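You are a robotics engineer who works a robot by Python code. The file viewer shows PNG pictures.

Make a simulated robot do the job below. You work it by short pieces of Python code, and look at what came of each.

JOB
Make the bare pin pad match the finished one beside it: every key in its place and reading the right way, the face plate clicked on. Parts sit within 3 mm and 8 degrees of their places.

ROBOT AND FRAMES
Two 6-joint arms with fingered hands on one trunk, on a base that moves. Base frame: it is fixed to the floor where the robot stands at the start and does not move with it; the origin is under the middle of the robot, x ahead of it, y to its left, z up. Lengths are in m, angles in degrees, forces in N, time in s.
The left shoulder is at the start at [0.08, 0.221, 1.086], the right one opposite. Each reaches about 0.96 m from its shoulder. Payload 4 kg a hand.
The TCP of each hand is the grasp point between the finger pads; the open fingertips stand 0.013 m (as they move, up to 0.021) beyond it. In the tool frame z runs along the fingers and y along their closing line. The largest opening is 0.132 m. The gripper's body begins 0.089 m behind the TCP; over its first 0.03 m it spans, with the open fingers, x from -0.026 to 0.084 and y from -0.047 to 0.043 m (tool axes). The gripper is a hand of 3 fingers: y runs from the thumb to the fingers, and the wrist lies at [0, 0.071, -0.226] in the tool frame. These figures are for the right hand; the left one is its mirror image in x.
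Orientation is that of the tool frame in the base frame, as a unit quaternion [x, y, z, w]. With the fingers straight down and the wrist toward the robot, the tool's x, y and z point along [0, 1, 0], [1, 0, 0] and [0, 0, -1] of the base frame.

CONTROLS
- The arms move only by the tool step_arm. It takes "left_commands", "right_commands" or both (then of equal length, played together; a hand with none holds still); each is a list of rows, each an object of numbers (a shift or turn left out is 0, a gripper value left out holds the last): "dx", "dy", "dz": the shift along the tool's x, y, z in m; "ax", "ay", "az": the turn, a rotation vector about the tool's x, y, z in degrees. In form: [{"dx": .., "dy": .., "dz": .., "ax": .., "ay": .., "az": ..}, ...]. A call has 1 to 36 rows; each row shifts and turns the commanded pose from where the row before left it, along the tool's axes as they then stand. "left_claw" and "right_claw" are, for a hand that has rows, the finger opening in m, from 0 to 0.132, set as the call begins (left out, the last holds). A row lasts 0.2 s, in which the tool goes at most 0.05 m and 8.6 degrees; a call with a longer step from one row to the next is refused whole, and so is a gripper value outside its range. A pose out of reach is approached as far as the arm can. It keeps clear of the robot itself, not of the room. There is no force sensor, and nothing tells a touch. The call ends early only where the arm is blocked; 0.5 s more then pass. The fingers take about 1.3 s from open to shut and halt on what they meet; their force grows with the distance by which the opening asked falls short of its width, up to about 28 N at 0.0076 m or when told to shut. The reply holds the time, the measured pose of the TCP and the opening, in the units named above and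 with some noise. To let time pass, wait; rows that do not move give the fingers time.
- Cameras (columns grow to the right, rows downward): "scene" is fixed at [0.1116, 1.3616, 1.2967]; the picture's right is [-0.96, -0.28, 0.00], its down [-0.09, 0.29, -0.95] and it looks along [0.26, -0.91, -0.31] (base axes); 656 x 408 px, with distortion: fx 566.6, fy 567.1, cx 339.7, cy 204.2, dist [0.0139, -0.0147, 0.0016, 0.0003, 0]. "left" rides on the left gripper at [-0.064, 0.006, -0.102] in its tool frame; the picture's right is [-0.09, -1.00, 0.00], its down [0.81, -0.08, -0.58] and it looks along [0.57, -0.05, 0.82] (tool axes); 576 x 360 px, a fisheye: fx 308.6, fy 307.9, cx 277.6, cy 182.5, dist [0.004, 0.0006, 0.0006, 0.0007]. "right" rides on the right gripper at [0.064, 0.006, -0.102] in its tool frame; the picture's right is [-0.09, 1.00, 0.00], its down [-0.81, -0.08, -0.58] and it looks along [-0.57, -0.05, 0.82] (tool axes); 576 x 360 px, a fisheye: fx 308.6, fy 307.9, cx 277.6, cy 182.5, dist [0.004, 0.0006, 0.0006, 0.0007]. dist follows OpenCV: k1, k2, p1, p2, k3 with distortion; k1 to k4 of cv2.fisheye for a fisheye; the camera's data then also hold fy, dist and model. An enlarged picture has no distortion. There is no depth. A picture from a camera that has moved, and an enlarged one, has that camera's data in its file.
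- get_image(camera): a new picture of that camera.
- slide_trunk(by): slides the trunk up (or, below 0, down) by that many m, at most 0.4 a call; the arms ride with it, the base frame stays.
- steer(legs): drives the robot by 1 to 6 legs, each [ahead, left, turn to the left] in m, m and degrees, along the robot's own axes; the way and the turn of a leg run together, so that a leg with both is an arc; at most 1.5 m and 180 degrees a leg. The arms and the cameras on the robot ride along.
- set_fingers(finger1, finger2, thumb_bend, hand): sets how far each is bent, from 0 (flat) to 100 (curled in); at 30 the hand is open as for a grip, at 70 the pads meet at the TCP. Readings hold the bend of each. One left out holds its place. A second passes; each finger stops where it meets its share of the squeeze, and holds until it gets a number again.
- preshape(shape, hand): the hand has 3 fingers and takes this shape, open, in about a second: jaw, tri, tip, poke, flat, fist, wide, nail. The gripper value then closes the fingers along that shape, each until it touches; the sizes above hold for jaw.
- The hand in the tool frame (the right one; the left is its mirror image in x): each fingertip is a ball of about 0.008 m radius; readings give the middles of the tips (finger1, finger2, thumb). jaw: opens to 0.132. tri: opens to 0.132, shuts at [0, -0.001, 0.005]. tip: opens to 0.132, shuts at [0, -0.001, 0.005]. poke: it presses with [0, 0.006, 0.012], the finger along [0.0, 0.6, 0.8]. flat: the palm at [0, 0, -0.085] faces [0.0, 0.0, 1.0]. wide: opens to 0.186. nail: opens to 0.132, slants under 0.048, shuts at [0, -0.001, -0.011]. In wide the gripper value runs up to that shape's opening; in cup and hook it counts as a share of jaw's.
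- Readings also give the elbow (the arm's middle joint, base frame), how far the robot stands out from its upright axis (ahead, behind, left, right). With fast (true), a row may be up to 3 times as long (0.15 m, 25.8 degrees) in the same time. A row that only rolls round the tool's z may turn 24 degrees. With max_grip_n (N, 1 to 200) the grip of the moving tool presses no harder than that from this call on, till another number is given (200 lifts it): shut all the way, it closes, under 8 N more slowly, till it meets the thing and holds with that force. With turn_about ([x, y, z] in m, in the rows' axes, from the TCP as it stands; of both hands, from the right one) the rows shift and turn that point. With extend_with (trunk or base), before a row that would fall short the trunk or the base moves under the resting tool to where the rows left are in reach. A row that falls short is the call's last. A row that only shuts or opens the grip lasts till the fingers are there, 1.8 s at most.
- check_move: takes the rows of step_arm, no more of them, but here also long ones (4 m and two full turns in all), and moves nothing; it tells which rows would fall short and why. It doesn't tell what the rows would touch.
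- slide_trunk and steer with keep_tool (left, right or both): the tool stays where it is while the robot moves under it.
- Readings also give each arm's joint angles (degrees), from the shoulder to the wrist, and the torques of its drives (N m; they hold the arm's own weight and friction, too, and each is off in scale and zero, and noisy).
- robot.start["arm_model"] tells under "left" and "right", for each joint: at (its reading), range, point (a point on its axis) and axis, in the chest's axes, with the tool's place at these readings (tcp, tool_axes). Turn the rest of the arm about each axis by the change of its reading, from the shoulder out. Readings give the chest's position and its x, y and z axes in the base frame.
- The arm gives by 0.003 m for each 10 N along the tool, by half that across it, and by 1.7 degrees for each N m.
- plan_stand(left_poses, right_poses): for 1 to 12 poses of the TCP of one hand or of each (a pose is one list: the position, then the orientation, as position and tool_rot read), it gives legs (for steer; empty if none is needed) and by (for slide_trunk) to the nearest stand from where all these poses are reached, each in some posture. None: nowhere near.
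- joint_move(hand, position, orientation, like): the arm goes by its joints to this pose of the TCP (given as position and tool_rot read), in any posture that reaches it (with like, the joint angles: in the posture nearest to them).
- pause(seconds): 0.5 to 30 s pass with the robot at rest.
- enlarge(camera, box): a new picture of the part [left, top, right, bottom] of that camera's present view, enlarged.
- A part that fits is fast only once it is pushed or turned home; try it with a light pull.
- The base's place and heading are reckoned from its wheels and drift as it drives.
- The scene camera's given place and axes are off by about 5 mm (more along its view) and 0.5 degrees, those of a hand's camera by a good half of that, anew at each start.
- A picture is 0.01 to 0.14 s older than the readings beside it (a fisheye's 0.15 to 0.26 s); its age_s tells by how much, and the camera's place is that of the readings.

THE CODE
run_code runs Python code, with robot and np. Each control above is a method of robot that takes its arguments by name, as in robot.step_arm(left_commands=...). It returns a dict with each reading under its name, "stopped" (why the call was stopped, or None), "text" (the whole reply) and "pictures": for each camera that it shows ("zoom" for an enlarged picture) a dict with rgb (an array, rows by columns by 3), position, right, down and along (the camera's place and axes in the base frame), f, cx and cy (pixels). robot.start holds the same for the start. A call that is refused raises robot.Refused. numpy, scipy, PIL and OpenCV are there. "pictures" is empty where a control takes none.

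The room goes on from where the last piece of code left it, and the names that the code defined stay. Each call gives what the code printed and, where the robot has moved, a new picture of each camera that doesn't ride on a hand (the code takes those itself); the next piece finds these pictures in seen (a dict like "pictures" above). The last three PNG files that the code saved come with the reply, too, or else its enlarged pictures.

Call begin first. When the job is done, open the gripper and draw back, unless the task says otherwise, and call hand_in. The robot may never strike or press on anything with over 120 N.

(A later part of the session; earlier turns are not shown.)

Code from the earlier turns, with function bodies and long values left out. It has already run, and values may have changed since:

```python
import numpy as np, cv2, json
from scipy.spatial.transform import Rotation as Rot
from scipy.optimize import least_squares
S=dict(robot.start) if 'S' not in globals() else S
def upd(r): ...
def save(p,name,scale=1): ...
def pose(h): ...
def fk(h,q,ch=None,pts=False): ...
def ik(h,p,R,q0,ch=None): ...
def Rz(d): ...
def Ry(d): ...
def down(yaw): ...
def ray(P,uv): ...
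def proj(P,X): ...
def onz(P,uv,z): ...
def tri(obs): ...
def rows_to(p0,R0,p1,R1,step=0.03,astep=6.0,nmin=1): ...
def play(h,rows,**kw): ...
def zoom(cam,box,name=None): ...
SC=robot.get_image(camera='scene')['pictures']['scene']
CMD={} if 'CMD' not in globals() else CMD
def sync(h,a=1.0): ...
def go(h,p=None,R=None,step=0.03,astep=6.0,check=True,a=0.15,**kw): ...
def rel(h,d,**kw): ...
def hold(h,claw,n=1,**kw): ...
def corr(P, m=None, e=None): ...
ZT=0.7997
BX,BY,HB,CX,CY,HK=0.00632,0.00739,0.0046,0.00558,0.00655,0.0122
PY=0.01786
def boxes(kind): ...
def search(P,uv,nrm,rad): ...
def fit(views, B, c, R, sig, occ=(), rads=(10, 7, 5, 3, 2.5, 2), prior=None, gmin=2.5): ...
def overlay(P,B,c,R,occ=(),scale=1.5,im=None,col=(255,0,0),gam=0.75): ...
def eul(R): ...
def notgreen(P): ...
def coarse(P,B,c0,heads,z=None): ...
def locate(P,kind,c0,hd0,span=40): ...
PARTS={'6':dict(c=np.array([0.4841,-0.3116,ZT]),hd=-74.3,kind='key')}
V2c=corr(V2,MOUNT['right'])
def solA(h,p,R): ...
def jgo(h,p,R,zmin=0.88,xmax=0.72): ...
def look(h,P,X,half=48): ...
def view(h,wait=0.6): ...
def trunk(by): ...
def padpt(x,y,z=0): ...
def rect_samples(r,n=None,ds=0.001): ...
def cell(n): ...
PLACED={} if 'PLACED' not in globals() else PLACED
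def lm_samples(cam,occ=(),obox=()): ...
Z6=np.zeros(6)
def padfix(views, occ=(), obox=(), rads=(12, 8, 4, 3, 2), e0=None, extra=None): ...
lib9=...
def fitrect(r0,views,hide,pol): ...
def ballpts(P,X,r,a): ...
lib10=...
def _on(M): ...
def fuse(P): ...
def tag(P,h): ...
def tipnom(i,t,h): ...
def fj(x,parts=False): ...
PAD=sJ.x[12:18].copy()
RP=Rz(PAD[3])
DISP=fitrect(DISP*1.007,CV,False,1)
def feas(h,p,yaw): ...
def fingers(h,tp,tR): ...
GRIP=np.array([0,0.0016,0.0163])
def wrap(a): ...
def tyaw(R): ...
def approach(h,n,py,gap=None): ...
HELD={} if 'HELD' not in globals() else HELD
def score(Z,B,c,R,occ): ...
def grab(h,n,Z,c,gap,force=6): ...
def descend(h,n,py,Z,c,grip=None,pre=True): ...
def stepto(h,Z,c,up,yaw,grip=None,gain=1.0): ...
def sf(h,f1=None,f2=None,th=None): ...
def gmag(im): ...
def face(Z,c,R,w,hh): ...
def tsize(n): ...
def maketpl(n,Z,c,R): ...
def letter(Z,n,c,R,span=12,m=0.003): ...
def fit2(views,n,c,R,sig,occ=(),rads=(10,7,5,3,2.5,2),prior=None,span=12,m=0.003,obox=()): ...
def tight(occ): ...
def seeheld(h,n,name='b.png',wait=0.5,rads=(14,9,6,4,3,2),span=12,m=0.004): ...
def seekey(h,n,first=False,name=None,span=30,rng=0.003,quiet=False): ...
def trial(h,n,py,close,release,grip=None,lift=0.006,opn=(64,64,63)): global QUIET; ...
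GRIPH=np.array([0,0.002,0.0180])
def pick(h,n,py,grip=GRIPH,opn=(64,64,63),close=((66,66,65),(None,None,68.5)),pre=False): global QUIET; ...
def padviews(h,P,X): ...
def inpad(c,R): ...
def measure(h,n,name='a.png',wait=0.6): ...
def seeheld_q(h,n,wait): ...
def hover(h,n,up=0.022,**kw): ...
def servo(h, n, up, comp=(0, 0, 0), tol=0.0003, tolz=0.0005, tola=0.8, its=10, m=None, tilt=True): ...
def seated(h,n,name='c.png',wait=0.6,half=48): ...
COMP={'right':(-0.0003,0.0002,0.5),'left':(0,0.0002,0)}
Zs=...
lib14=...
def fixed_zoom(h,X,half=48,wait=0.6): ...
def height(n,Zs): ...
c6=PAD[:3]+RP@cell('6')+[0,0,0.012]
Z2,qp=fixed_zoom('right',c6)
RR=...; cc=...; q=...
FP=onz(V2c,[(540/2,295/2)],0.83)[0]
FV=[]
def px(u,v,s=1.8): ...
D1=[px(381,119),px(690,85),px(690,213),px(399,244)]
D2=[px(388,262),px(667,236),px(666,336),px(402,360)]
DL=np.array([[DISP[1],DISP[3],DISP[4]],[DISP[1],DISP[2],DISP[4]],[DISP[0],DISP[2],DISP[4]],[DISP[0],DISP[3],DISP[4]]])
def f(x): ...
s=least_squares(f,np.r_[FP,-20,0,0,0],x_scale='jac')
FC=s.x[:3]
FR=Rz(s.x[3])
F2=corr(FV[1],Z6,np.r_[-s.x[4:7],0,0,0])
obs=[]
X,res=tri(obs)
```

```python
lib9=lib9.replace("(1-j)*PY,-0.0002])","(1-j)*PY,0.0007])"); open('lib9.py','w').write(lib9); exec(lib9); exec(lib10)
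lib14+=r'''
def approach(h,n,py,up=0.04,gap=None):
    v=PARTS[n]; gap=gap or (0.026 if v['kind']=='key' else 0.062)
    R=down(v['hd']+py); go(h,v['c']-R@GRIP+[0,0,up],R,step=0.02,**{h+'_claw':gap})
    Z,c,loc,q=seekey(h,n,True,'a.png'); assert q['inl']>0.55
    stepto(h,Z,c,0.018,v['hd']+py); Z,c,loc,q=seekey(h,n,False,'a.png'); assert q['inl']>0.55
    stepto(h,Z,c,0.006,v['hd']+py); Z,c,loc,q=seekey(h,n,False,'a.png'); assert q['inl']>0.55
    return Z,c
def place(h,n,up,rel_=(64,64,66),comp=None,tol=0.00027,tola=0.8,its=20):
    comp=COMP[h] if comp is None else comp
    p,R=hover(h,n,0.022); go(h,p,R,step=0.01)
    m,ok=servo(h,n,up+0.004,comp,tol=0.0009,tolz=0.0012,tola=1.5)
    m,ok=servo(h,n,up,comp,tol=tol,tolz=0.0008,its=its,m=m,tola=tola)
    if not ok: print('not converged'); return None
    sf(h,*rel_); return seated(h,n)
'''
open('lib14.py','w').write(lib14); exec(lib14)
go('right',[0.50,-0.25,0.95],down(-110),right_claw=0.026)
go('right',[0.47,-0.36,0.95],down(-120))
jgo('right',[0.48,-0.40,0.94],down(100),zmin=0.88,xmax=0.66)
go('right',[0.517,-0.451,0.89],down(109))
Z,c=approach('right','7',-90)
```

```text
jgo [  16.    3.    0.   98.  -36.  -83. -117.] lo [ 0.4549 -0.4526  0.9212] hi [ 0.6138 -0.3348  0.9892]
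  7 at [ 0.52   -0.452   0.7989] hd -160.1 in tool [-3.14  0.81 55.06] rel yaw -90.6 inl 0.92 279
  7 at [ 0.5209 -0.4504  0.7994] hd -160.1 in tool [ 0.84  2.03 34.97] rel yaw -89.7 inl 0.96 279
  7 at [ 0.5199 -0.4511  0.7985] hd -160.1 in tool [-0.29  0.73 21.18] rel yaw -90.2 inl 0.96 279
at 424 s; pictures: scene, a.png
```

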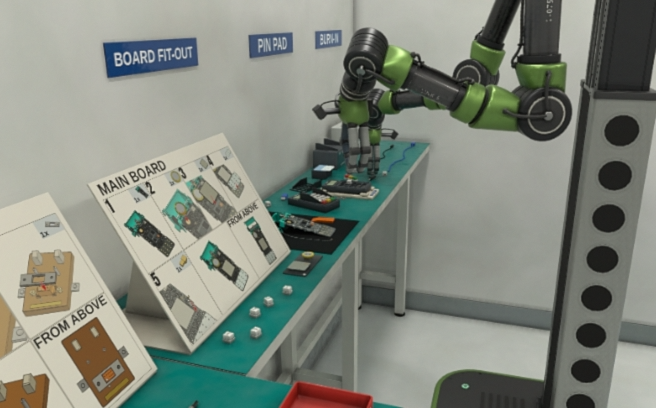

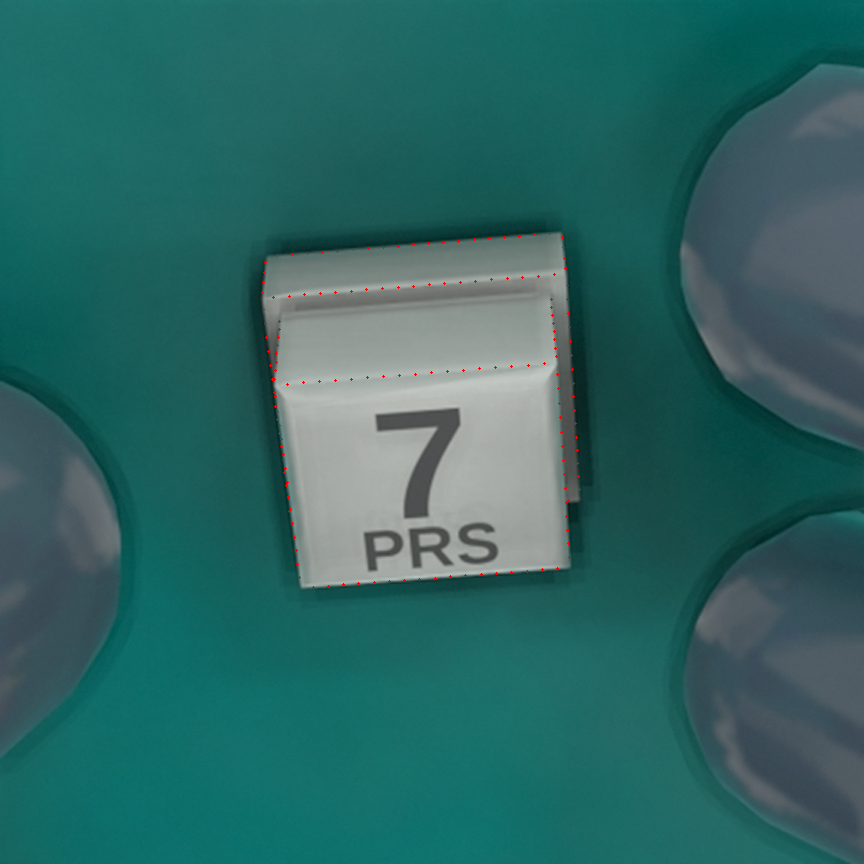

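```python
lib14+=r'''
def jline(h,p,R,zmin=0.87,xmax=0.70,deg=5.0,step=0.02):
    p=np.array(p,float); q=solA(h,p,R)
    if q is None: raise RuntimeError('no solution')
    p0,R0=CMD[h]; q0,e=ik(h,p0,R0,S[h+'_joint angles']); assert e<2e-3
    n=4
    while True:
        W=[fk(h,q0+(q-q0)*s) for s in np.linspace(0,1,n+1)]
        if all(np.linalg.norm(a[0]-b[0])<step and np.degrees(np.linalg.norm(Rot.from_matrix(a[1].T@b[1]).as_rotvec()))<deg for a,b in zip(W,W[1:])): break
        n+=2
    pts=np.array([w[0] for w in W]); print('jline',n,np.round(q),'lo',pts.min(0),'hi',pts.max(0))
    if pts[:,2].min()<zmin or pts[:,0].max()>xmax: raise RuntimeError('path too near')
    W[0]=(p0,R0); W[-1]=(p,R); rows=[]
    for a,b in zip(W,W[1:]): rows+=rows_to(a[0],a[1],b[0],b[1],0.045,8)
    r=play(h,rows)
    if r['stopped']: sync(h); raise RuntimeError('stopped')
    CMD[h]=(p,R.copy()); sync(h,0.15)
'''
open('lib14.py','w').write(lib14); exec(lib14)
pick('right','7',-90)
rel('right',[0,0,0.06],step=0.012)
go('right',[0.49,-0.34,0.89],down(100),step=0.02)
jline('right',[0.52,-0.22,0.89],down(-92))
_=seeheld('right','7')
```

```text
sf 64 64 63 -> [64.0, 64.0, 63.0] [18.1, 17.9, -20.1] 0.0248 
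  before [ 0.43  1.06 17.88] -160.2
  sf 66 66 65 -> [66.0, 66.0, 65.0] [15.3, 15.3, -18.5] 0.0194 
  sf None None 68.5 -> [66.0, 66.0, 67.0] [15.3, 15.3, -13.4] 0.0152 
  held 7 [ 0.61  1.63 17.66] hd,pitch,roll [-158.7   -1.4    3.1] inl 0.9 236 ncc 0.98 sd [0.1  0.05 0.2  0.22 0.27 0.2 ]
jline 44 [  9.  10.   0.  82.  40. -96.  86.] lo [ 0.4899 -0.3402  0.8851] hi [ 0.6034 -0.22    0.9033]
  held 7 [ 1.02  1.52 17.87] hd,pitch,roll [-0.6 -4.8  4.9] inl 0.8 235 ncc 0.98 sd [0.11 0.05 0.21 0.27 0.31 0.23]
at 451 s; pictures: scene, a.png, b.png
```

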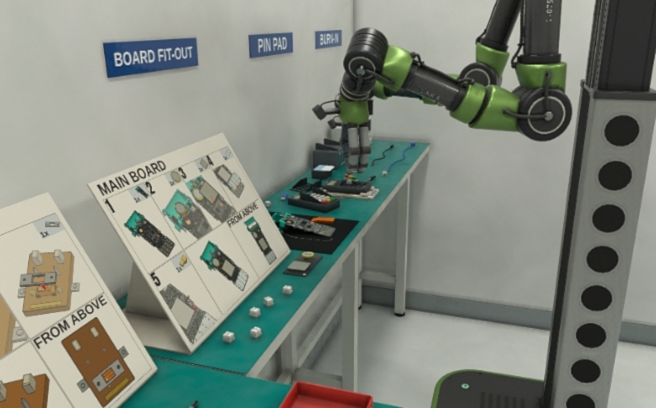

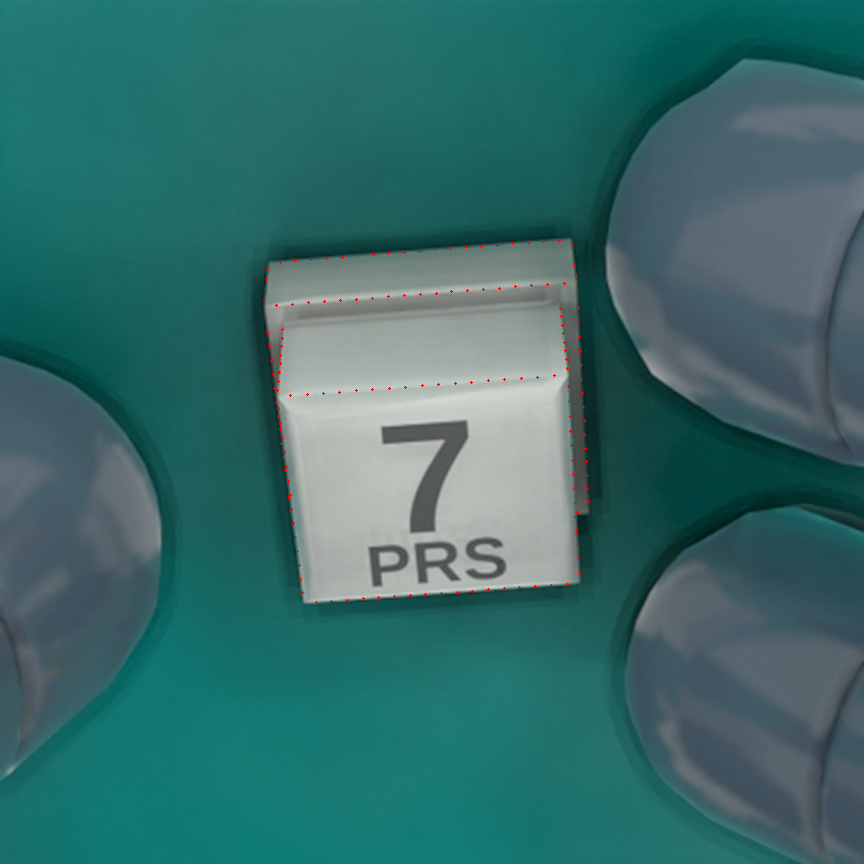

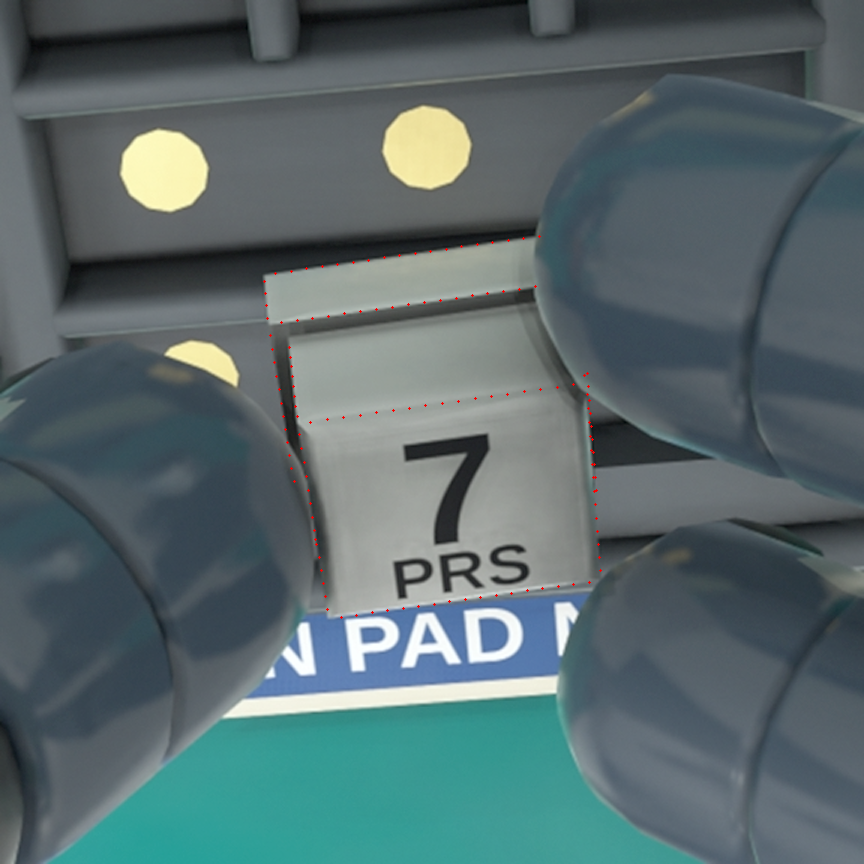

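```python
lib14+=r'''
def tippts(h):
    T_=np.array(S[h+'_fingertips']); pts=[]
    dirs=np.array([[np.sin(t)*np.cos(a),np.sin(t)*np.sin(a),np.cos(t)] for t in np.radians([0,15,30,45,60,75]) for a in np.radians(np.arange(0,360,20))])
    for i,t in enumerate(T_):
        c=np.array([[0.012,-0.012,0][i]*(1 if h=='right' else -1),t[1],[0.0051,0.0051,0.004][i]]); pts+=list(c+dirs*(0.009 if i==2 else 0.008))
        a,b=((0,-0.0007,0.0102),(0,0.0063,0.0064)) if i<2 else ((0,-0.0028,0.0108),(0,-0.0083,0.005))
        for s in np.linspace(0,1,8):
            for x in np.linspace(-0.004,0.004,5): pts.append(c+np.array(a)*(1-s)+np.array(b)*s+[x,0,0])
    return np.array(pts)
def hmap(X,n):
    x,y=X[:,0],X[:,1]; m=0.0008; H=np.where((np.abs(y)<0.0337+m)&(x>-0.0475-m),0.0065,-0.013)
    rim=((np.abs(y)>0.0298-m)|(np.abs(x)>0.0438-m))&(np.abs(y)<0.0337+m)&(np.abs(x)<0.0475+m); H=np.where(rim,0.0092,H)
    for k in PLACED:
        if k==n: continue
        c=cell(k); ey=CY+(PY if k in 'SC' else 0); H=np.where((np.abs(x-c[0])<CX+m)&(np.abs(y-c[1])<ey+m),0.0133,H)
    return H
def minup(h,n):
    cl,Rl=HELD[h]; X=cell(n)+(tippts(h)-cl)@Rl
    return float((hmap(X,n)-X[:,2]).max())
def place(h,n,up=None,rel_=(64,64,66),comp=None,tol=0.00027,tola=0.8,its=20):
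    comp=COMP[h] if comp is None else comp
    p,R=hover(h,n,0.022); go(h,p,R,step=0.01,astep=3); m=measure(h,n)
    mu=minup(h,n); up=max(mu+0.001,0.0062) if up is None else up; print('  tips touch at %.1f, release at %.1f'%(mu*1e3,up*1e3))
    m,ok=servo(h,n,up+0.004,comp,tol=0.0009,tolz=0.0012,tola=1.5,m=m)
    m,ok=servo(h,n,up,comp,tol=tol,tolz=0.0008,its=its,m=m,tola=tola)
    if not ok: print('not converged'); return None
    sf(h,*rel_); return seated(h,n)
'''
open('lib14.py','w').write(lib14); exec(lib14)
Zs=place('right','7')
```

```text
7 off cell [-0.94  0.45 21.41] ypr [ 0.1 -1.2  0.4] | key [ 1.2  1.4 18. ] 0.79 0.97 | pad 0.55 407 [0.05 0.09 0.15] [ 0.6 -0.7 -0.2]
  tips touch at 4.7, release at 6.2
  7 off cell [ 0.9   0.35 10.88] ypr [0.3 0.3 0.6] | key [ 1.3  1.4 17.9] 0.75 0.96 | pad 0.55 320 [0.04 0.07 0.12] [0.7 0.2 0.4]
  7 off cell [ 0.12 -0.26 10.65] ypr [0.4 0.2 0.5] | key [ 1.3  1.4 17.9] 0.77 0.97 | pad 0.52 322 [0.04 0.07 0.12] [ 0.2  0.2 -0.5]
  7 off cell [-0.01  0.07  6.1 ] ypr [ 0.7 -0.6  0.7] | key [ 1.3  1.5 18.1] 0.77 0.96 | pad 0.56 311 [0.04 0.06 0.12] [-0.5  0.8 -0.1]
  7 off cell [0.39 0.03 3.16] ypr [ -0.3 -20.   -0.3] | key [ 2.   1.9 21.2] 0.4 0.74 | pad 0.55 308 [0.04 0.06 0.12] [-0.4  1.2  0.3]
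Traceback (most recent call last):
  File "code63", line 32, in <module>
    Zs=place('right','7')
AssertionError
at 459 s; pictures: scene, b.png, a.png
```

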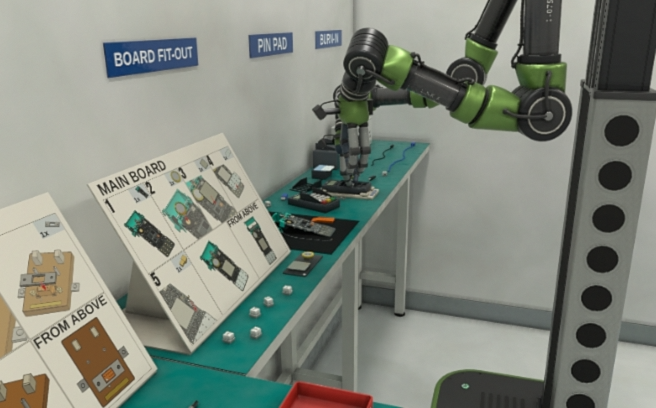

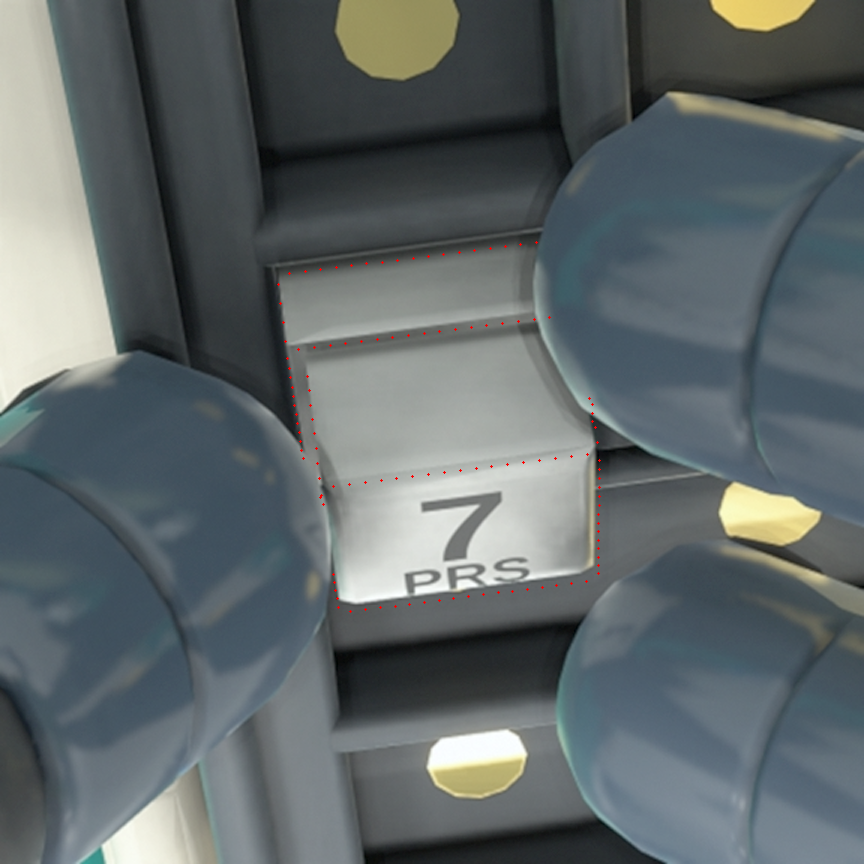

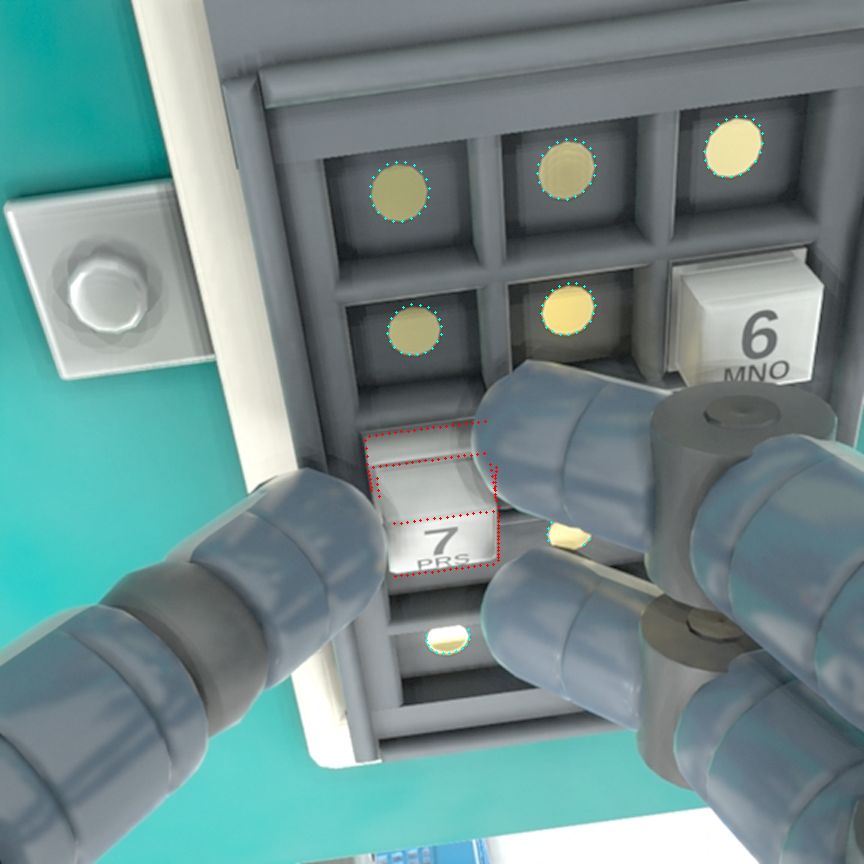

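```python
sf('right',63,63,63)
Za,qp=fixed_zoom('right',PAD[:3]+RP@cell('7')+[0,0,0.01]); save((255*(Za['rgb']/255.)**0.7),'b.png',1.5)
rel('right',[0,0,0.03],step=0.008)
c7=PAD[:3]+RP@cell('7')+[0,0,0.01]
go('right',c7+[-0.005,0,0.055],down(-165),right_claw=0.07)
Z2,qp=fixed_zoom('right',c7); print(qp); save((255*(Z2['rgb']/255.)**0.7),'a.png',1.5)
```

```text
sf 63 63 63 -> [63.0, 63.0, 64.0] [19.8, 19.1, -19.8] 0.0262 
{'inl': 0.7, 'n': 836, 'sd': array([0.1 , 0.11, 0.07])}
at 466 s; pictures: scene, b.png, a.png
```

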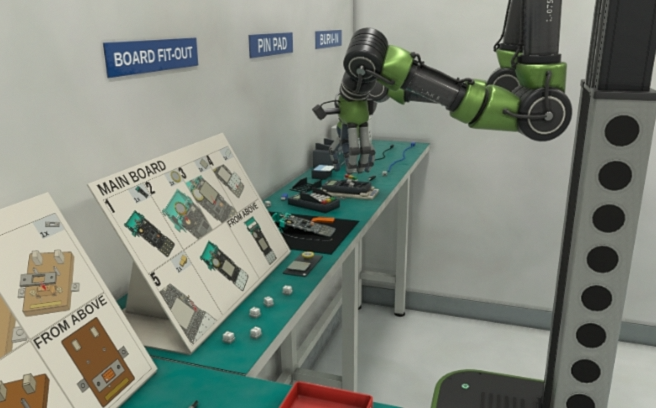

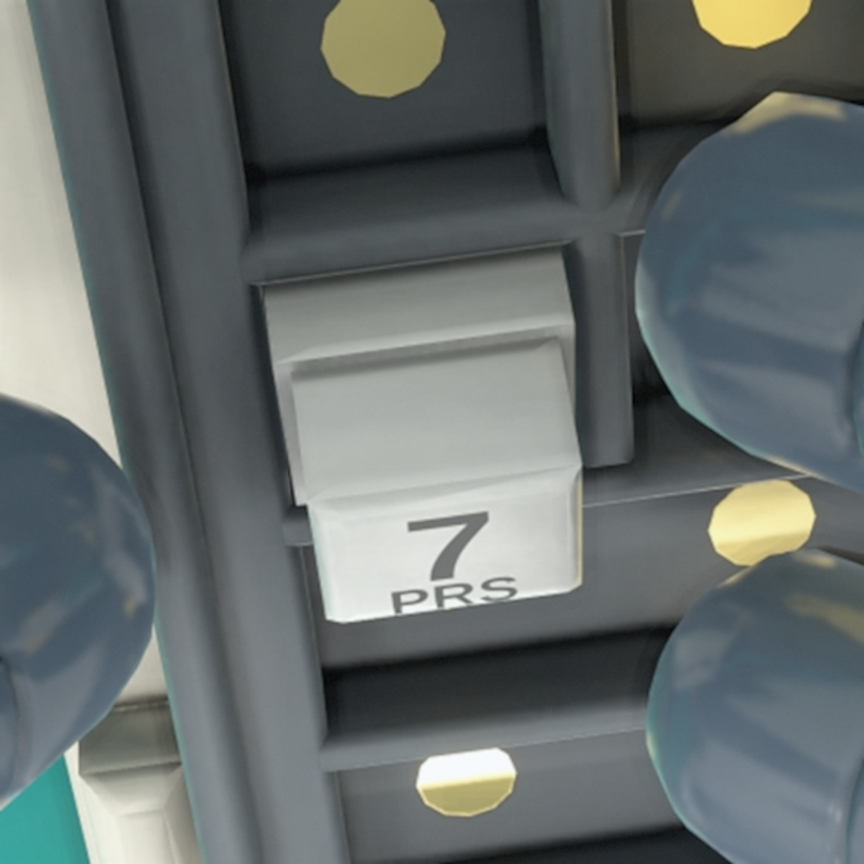

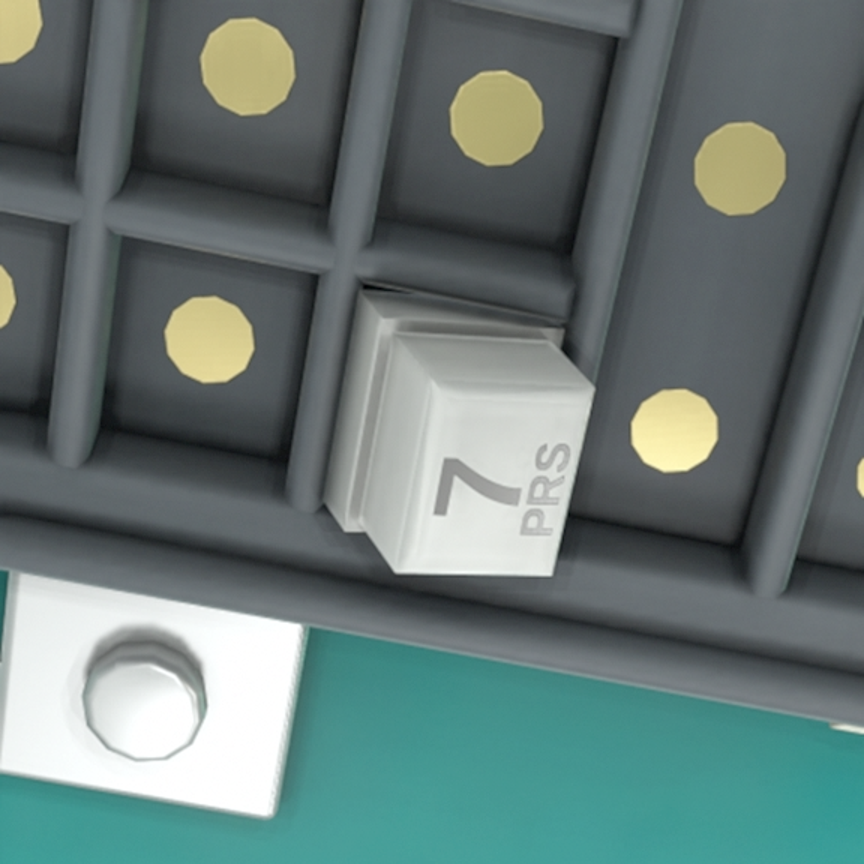

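```python
R0=RP@Ry(-22); c0=PAD[:3]+RP@(cell('7')+[0.0003,0,0.0024])
cc,RR,q=fit2([Z2,Za],'7',c0,R0,np.array([.002,.002,.002,8,8,5]),rads=(10,6,4,3,2,2),span=4,m=0.003); print((inpad(cc,RR)[0]-cell('7'))*1e3,eul(RP.T@RR),q)
save(np.hstack([overlay(Z2,boxes('key'),cc,RR)[200:700,200:700],overlay(Za,boxes('key'),cc,RR)[200:700,200:700]]),'a.png')
go('right',c7+[0,0,0.05],down(-92))
upd(robot.preshape(shape='poke',hand='right')); upd(robot.pause(seconds=0.5)); print(S['right_fingertips'],S['right_bend'])
P=view('right'); save(P,'r.png',2)
zoom('scene',[315,130,425,215],'b.png')
```

```text
[ 0.7767 -0.026   2.9334] [  0.3727 -20.1483  -0.4022] {'inl': 0.53, 'n': 560, 'ncc': 0.84, 'sd': array([0.0383, 0.0355, 0.0496, 0.2462, 0.2612, 0.1947])}
[[0.0118, 0.0122, -0.0212], [-0.0122, 0.0133, -0.0219], [0.0, 0.0259, -0.0142]] [76.0, 75.0, 77.0]
at 472 s; pictures: scene, a.png, r.png, b.png
```

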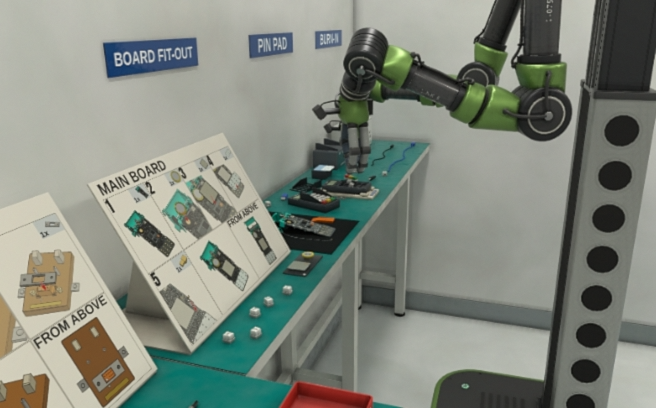

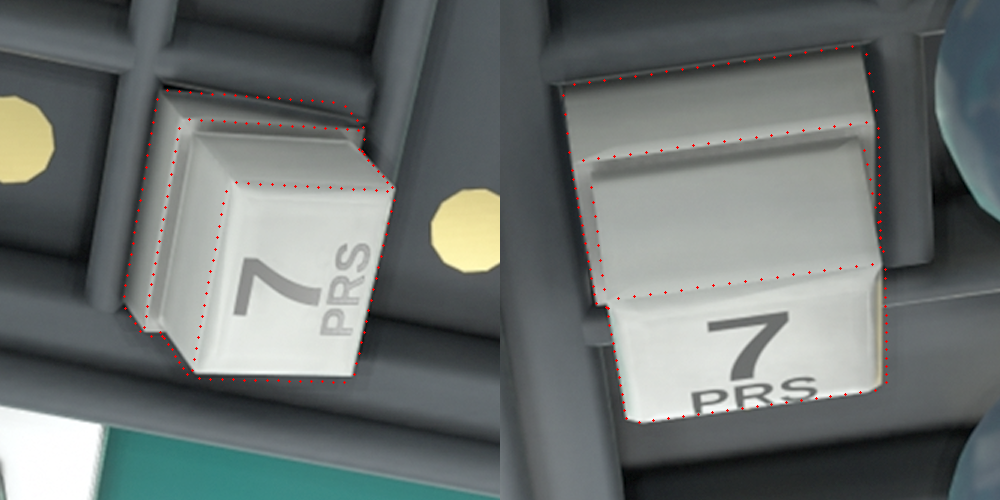

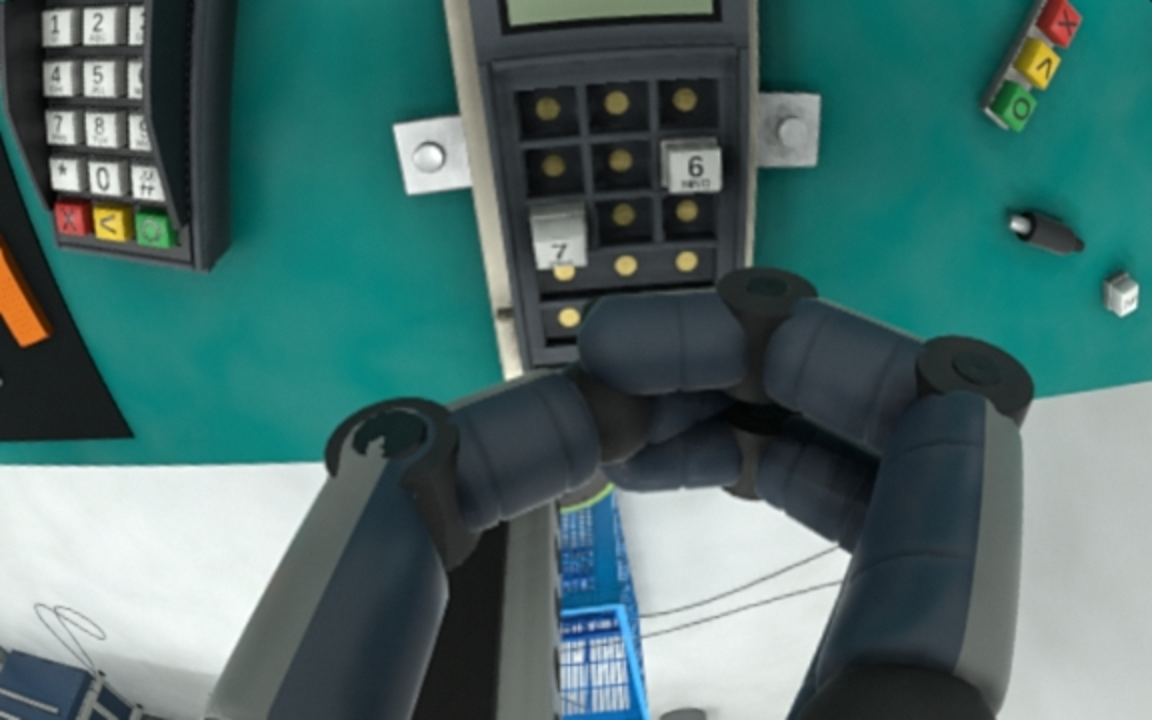

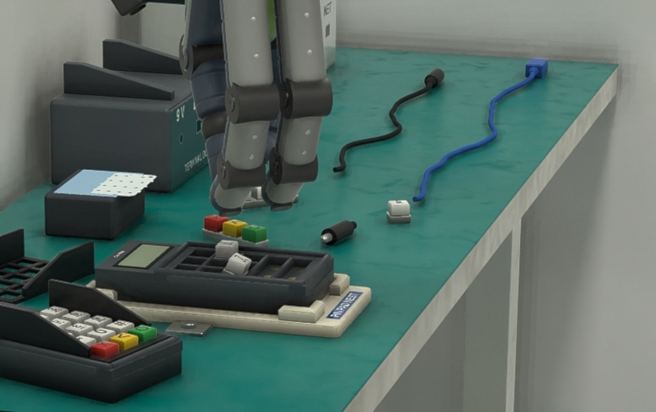

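```python
upd(robot.preshape(shape='jaw',hand='right')); upd(robot.pause(seconds=0.5)); print(S['right_fingertips'])
sf('right',35,35,69); upd(robot.pause(seconds=0.5)); print(S['right_fingertips'])
lib14+=r'''
def toolfix(h,wait=0.5):
    P=view(h,wait); V=padviews(h,P,P['tp']+P['tR']@np.array([0,0,0.012])); e,qp=padfix(V,fingers(h,P['tp'],P['tR'])); assert qp['inl']>0.4 and qp['n']>40,qp
    return corr(P,Z6,e),e,qp
def thumb(h): return np.array([0,S[h+'_fingertips'][2][1],0.004])
def thumbto(h,L,its=3,tol=0.0005,step=0.004):
    # bring the thumb ball's middle to L (pad frame)
    for it in range(its+1):
        Q,e,qp=toolfix(h); cur=RP.T@(Q['tp']+Q['tR']@thumb(h)-PAD[:3]); err=np.array(L)-cur
        if np.abs(err).max()<tol or it==its: break
        rel(h,RP@err*(1 if it==0 else 0.75),step=step)
    print('  thumb at',np.round(cur*1e3,1),'cmd-meas z %.1f'%((CMD[h][0][2]-Q['tp'][2])*1e3)); return Q,e
'''
open('lib14.py','w').write(lib14); exec(lib14)
k7c,k7R=inpad(cc,RR)
tp_=k7c+k7R@np.array([0.002,0,HK+0.0002]); nrm=k7R[:,2]; print(tp_*1e3,nrm)
L0=tp_+nrm*0.0105+[0,-0.002,0]; print(L0*1e3)
Q,e=thumbto('right',L0+[0,0,0.012],step=0.01,its=1)
Q,e=thumbto('right',L0+[0,0,0.002])
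Z=corr(look('right',view('right',0),c7,60),Z6,e); save((255*(Z['rgb']/255.)**0.7),'a.png',1.5)
```

```text
[[0.0119, 0.0749, 0.0045], [-0.0116, 0.0746, 0.0051], [-0.0002, -0.0748, 0.0047]]
  sf 35 35 69 -> [27.0, 26.0, 32.0] [77.8, 78.5, -51.2] 0.1144 
[[0.0121, 0.0778, 0.0044], [-0.012, 0.0755, 0.004], [0.0002, -0.0394, 0.0121]]
[-1.6517 18.046  16.0571] [-0.3445  0.0048  0.9388]
[-5.2688 16.0962 25.9143]
  thumb at [-4.8  0.1 39.6] cmd-meas z -0.3
  thumb at [-5.7 15.7 27.6] cmd-meas z 0.3
at 481 s; pictures: scene, a.png
```

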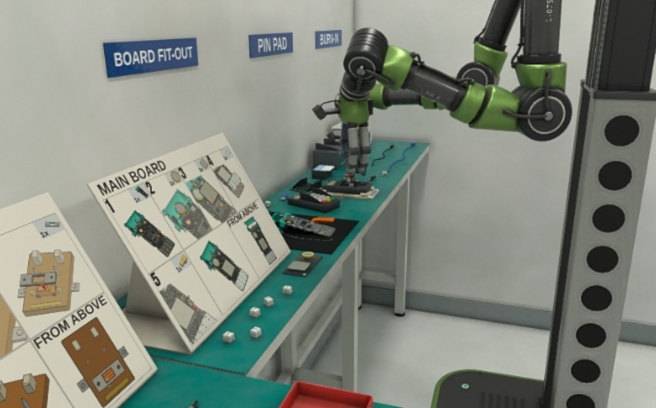

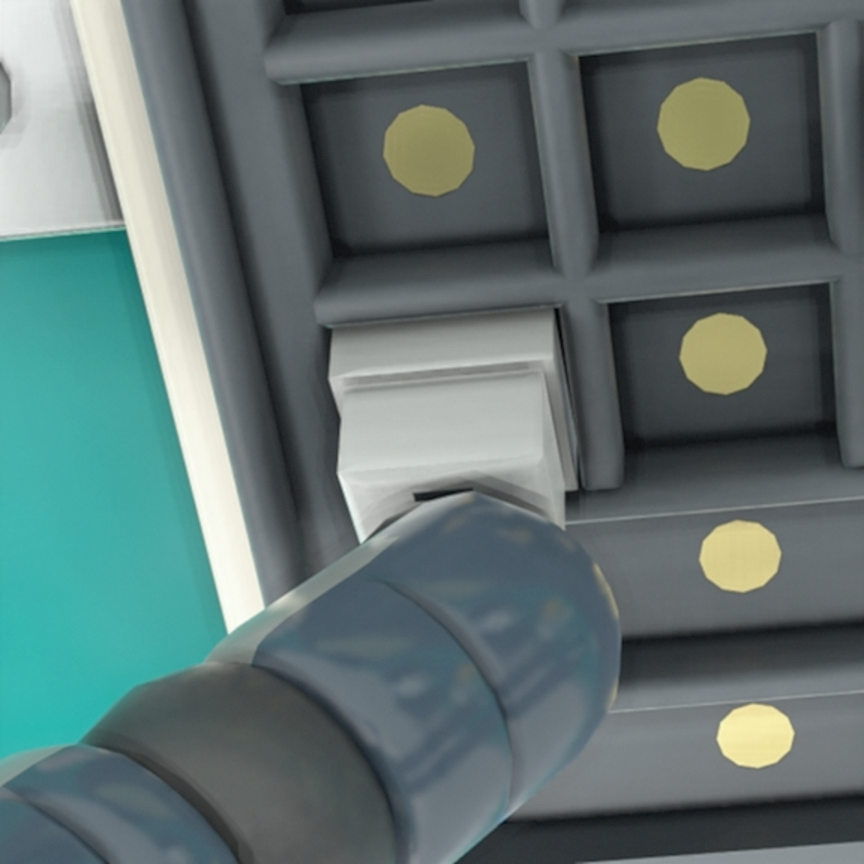

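```python
upd(robot.pause(seconds=0.5)); print(S['right_fingertips'],S['right_bend'])
ims=[]
for d in ([0.001,0,-0.002],[0.0018,0,-0.0015],[0.0018,0,-0.0012]):
    rel('right',RP@np.array(d),step=0.001); Q,e=thumbto('right',L0,its=0)
    Z=corr(look('right',view('right',0),c7,48),Z6,e); ims.append((255*(Z['rgb']/255.)**0.7)[:480,48:528])
save(np.hstack(ims),'a.png')
```

```text
[[0.0121, 0.0778, 0.0044], [-0.0118, 0.0654, 0.0046], [-0.0008, -0.0101, 0.0042]] [27.0, 35.0, 69.0]
  thumb at [-4.6 16.1 25.5] cmd-meas z 0.4
  thumb at [-2.5 15.9 24.8] cmd-meas z -0.4
  thumb at [-0.8 15.2 23.9] cmd-meas z -0.7
at 487 s; pictures: scene, a.png
```

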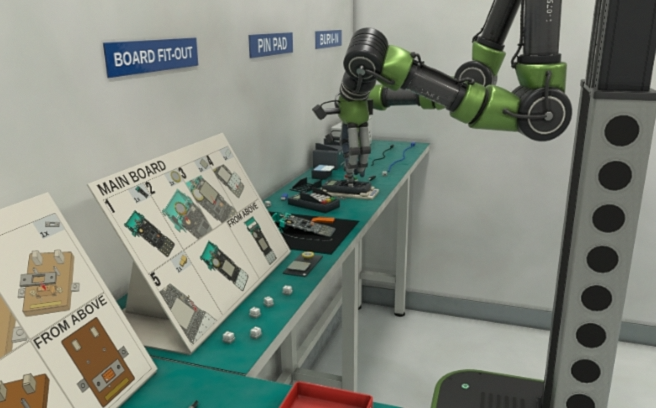

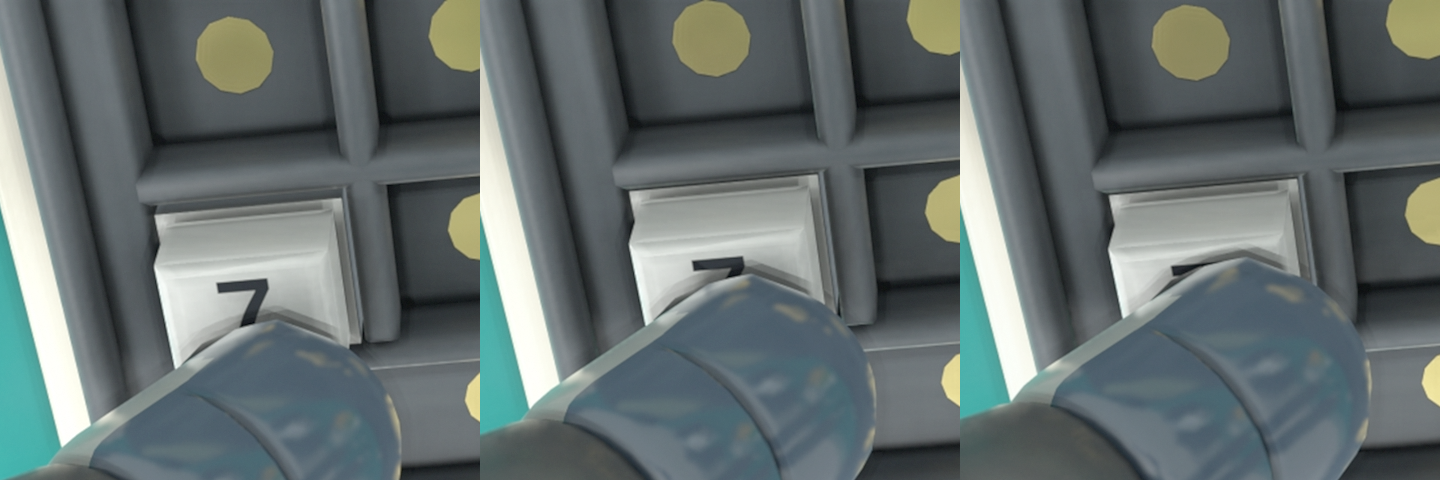

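```python
lib14+=r'''
def capbox(n): return boxes(PARTS[n]['kind'])[1:]
def checkkeys(h,names,name='c.png'):
    P=view(h,0.6); V=padviews(h,P,PAD[:3]+RP@np.mean([cell(n) for n in names],0)); occ=fingers(h,P['tp'],P['tR']); e,qp=padfix(V,occ)
    for n in names:
        c0=PAD[:3]+RP@cell(n); Z=corr(look(h,P,c0+[0,0,0.012],48 if PARTS[n]['kind']=='key' else 84),Z6,e)
        c,R,ncc=letter(Z,n,c0,RP,6,0.003); lp,Rp=inpad(c,R); print('  %s off'%n,np.round((lp-cell(n))[:2]*1e3,2),'yaw %.1f'%eul(Rp)[0],'ncc %.2f'%ncc)
    print('  pad',qp['inl'],qp['n']); save((255*(V[0]['rgb']/255.)**0.7),name,1.5)
def place(h,n,up=None,rel_=(64,64,66),comp=None,tol=0.0003,tola=0.8,its=24):
    comp=COMP[h] if comp is None else comp
    p,R=hover(h,n,0.022); go(h,p,R,step=0.01,astep=3); m=measure(h,n)
    mu=minup(h,n); up=max(mu+0.0012,0.0074) if up is None else up; print('  tips touch at %.1f, release at %.1f'%(mu*1e3,up*1e3))
    m,ok=servo(h,n,up+0.004,comp,tol=0.0009,tolz=0.0012,tola=1.5,m=m)
    m,ok=servo(h,n,up,comp,tol=tol,tolz=0.0009,its=its,m=m,tola=tola)
    if not ok: print('not converged'); return None
    sf(h,*rel_); return seated(h,n)
'''
open('lib14.py','w').write(lib14); exec(lib14)
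PLACED['7']=None
rel('right',[0,0,0.03],step=0.006); hold('right',0.06,max_grip_n=10)
go('right',PAD[:3]+[0.0,0,0.06],down(-92))
checkkeys('right','67')
go('right',[0.50,-0.30,0.96],down(-110)); go('right',[0.42,-0.50,1.02],down(-140))
trunk(1.45-S['chest position'][2]); print(S['chest position'],pose('left')[0],pose('right')[0],S['left_joint angles'])
```

```text
6 off [ 0.06 -0.02] yaw 0.8 ncc 0.94
  7 off [-0.11 -0.19] yaw 0.5 ncc 0.93
  pad 0.62 903
[0.0017, -0.0011, 1.4515] [0.4022 0.2517 0.9556] [ 0.4221 -0.5006  0.964 ] [17.8, -10.9, 0.0, 125.1, 38.6, -98.1, 118.2]
at 496 s; pictures: scene, c.png
```

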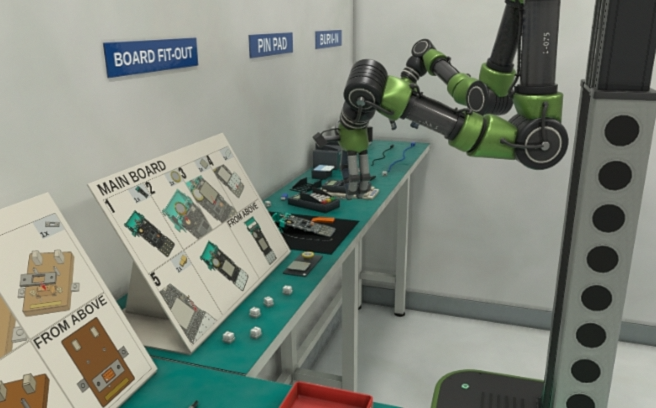

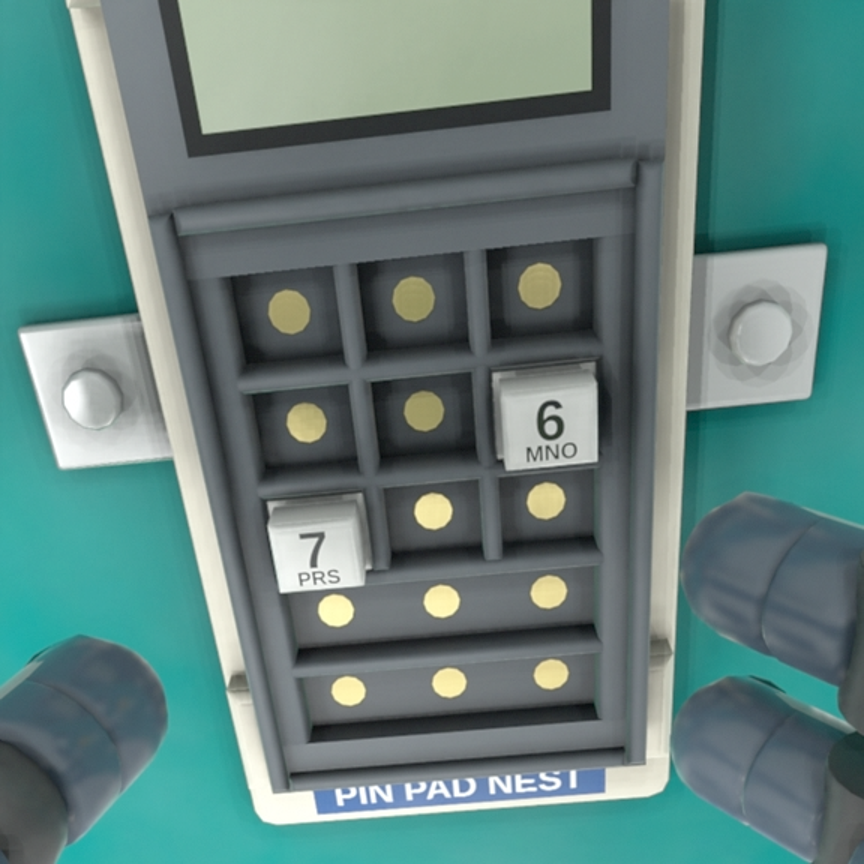

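```python
b0=onz(SC,[(186,355)],ZT)[0]; d=ray(SC,[(88,182)])[0]; b1=np.array(SC['position'])+d*(b0[1]-SC['position'][1])/d[1]; print(b0,b1,np.degrees(np.arctan2(b1[0]-b0[0],b1[2]-b0[2])))
hold('left',0.026,max_grip_n=10)
go('left',[0.45,0.40,0.92],down(160)); go('left',[0.475,0.44,0.88],down(175))
Z,c=approach('left','1',-90)
```

```text
[0.5601 0.6817 0.7984] [0.6995 0.6817 1.0696] 27.210899008330404
  1 at [0.4784 0.4435 0.7984] hd -95.0 in tool [-3.27  2.39 54.78] rel yaw -89.9 inl 0.9 279
  1 at [0.4781 0.4444 0.799 ] hd -95.0 in tool [-0.18  0.92 35.62] rel yaw -90.4 inl 0.92 279
  1 at [0.4779 0.4438 0.7994] hd -95.1 in tool [ 1.74  0.52 22.56] rel yaw -89.7 inl 0.91 279
at 504 s; pictures: scene, a.png
```

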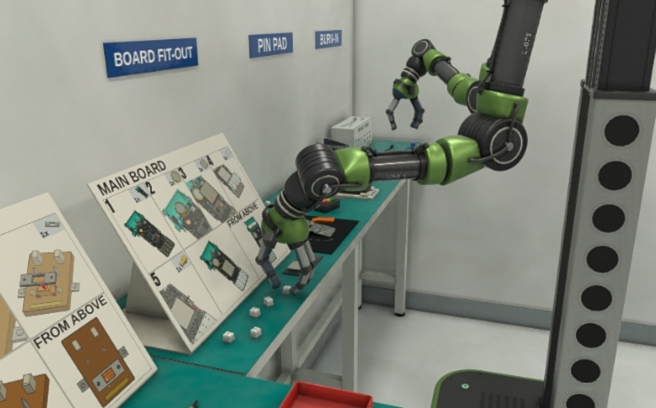

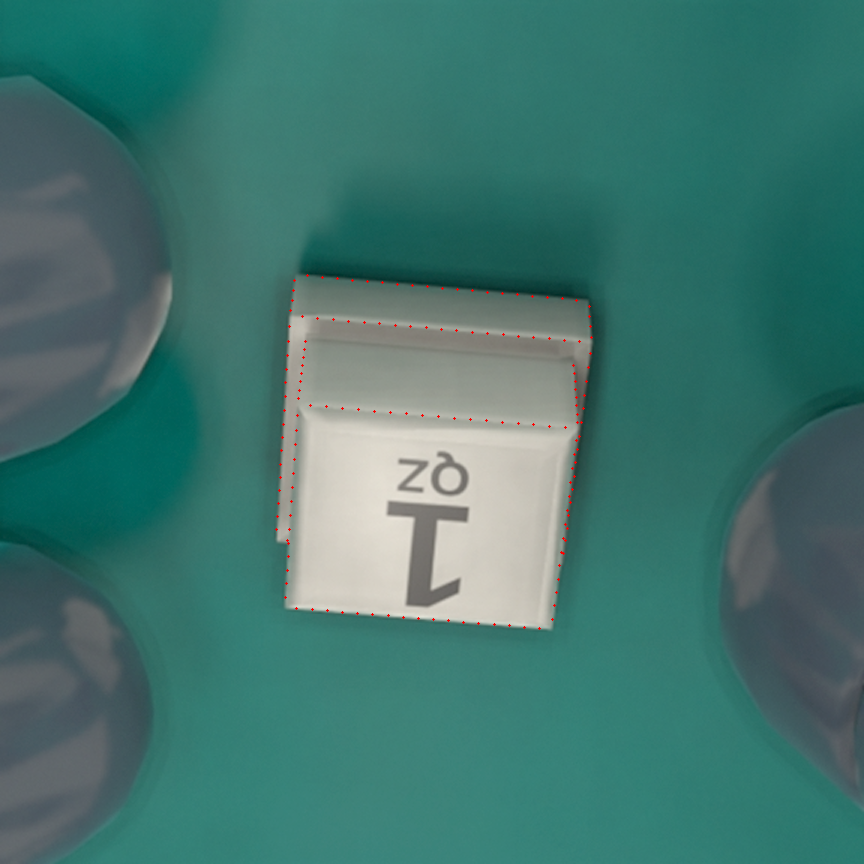

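```python
hold('left',0.026,max_grip_n=6)
maketpl('1',Z,c,Rz(PARTS['1']['hd']))
for k in range(3):
    trial('left','1',-90,[(66,66,65),(None,None,69.0)],[(64,64,66.5)],grip=GRIPH)
```

```text
sf 64 64 63 -> [64.0, 64.0, 62.0] [17.9, 18.2, -21.1] 0.0254 
  before [-1.24  1.96 17.81] -95.0
  sf 66 66 65 -> [66.0, 66.0, 65.0] [15.5, 15.5, -18.3] 0.0195 
  sf None None 69.0 -> [65.0, 66.0, 70.0] [16.0, 13.8, -8.7] 0.0125 
  held 1 [-0.9   2.17 16.99] hd,pitch,roll [-102.5    0.6    3.4] inl 0.96 180 ncc 0.88 sd [0.05 0.11 0.23 0.28 0.26 0.23]
  sf 64 64 66.5 -> [64.0, 64.0, 66.0] [17.9, 17.9, -16.3] 0.0207 
KICK [-0.79 -0.69  6.94] 4.1
  sf 64 64 63 -> [64.0, 64.0, 63.0] [17.9, 17.9, -21.1] 0.0254 
  before [ 0.34  2.15 17.93] -98.6
  sf 66 66 65 -> [66.0, 66.0, 65.0] [14.1, 15.6, -18.1] 0.0194 
  sf None None 69.0 -> [66.0, 66.0, 70.0] [14.1, 15.6, -10.2] 0.0127 
  held 1 [ 0.43  2.17 16.95] hd,pitch,roll [-100.9   -0.1    4.4] inl 0.82 209 ncc 0.84 sd [0.04 0.11 0.22 0.28 0.24 0.23]
  sf 64 64 66.5 -> [65.0, 64.0, 66.0] [17.7, 17.5, -15.9] 0.0198 
KICK [-1.75  0.73  6.46] 2.6
  sf 64 64 63 -> [65.0, 64.0, 63.0] [17.7, 17.5, -19.9] 0.0239 
  before [-0.01  1.84 18.53] -98.4
  sf 66 66 65 -> [66.0, 66.0, 65.0] [14.1, 15.7, -16.8] 0.0192 
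  sf None None 69.0 -> [66.0, 66.0, 70.0] [15.1, 15.7, -10.3] 0.0131 
  held 1 [ 1.07  2.98 19.19] hd,pitch,roll [-97.8   2.1   3.5] inl 0.43 221 ncc 0.94 sd [0.05 0.16 0.29 0.38 0.26 0.28]
  sf 64 64 66.5 -> [64.0, 64.0, 66.0] [17.6, 18.4, -15.5] 0.0206 
KICK [-1.07  0.36  3.77] 0.7
at 544 s; pictures: scene, a.png, b.png, c.png
```

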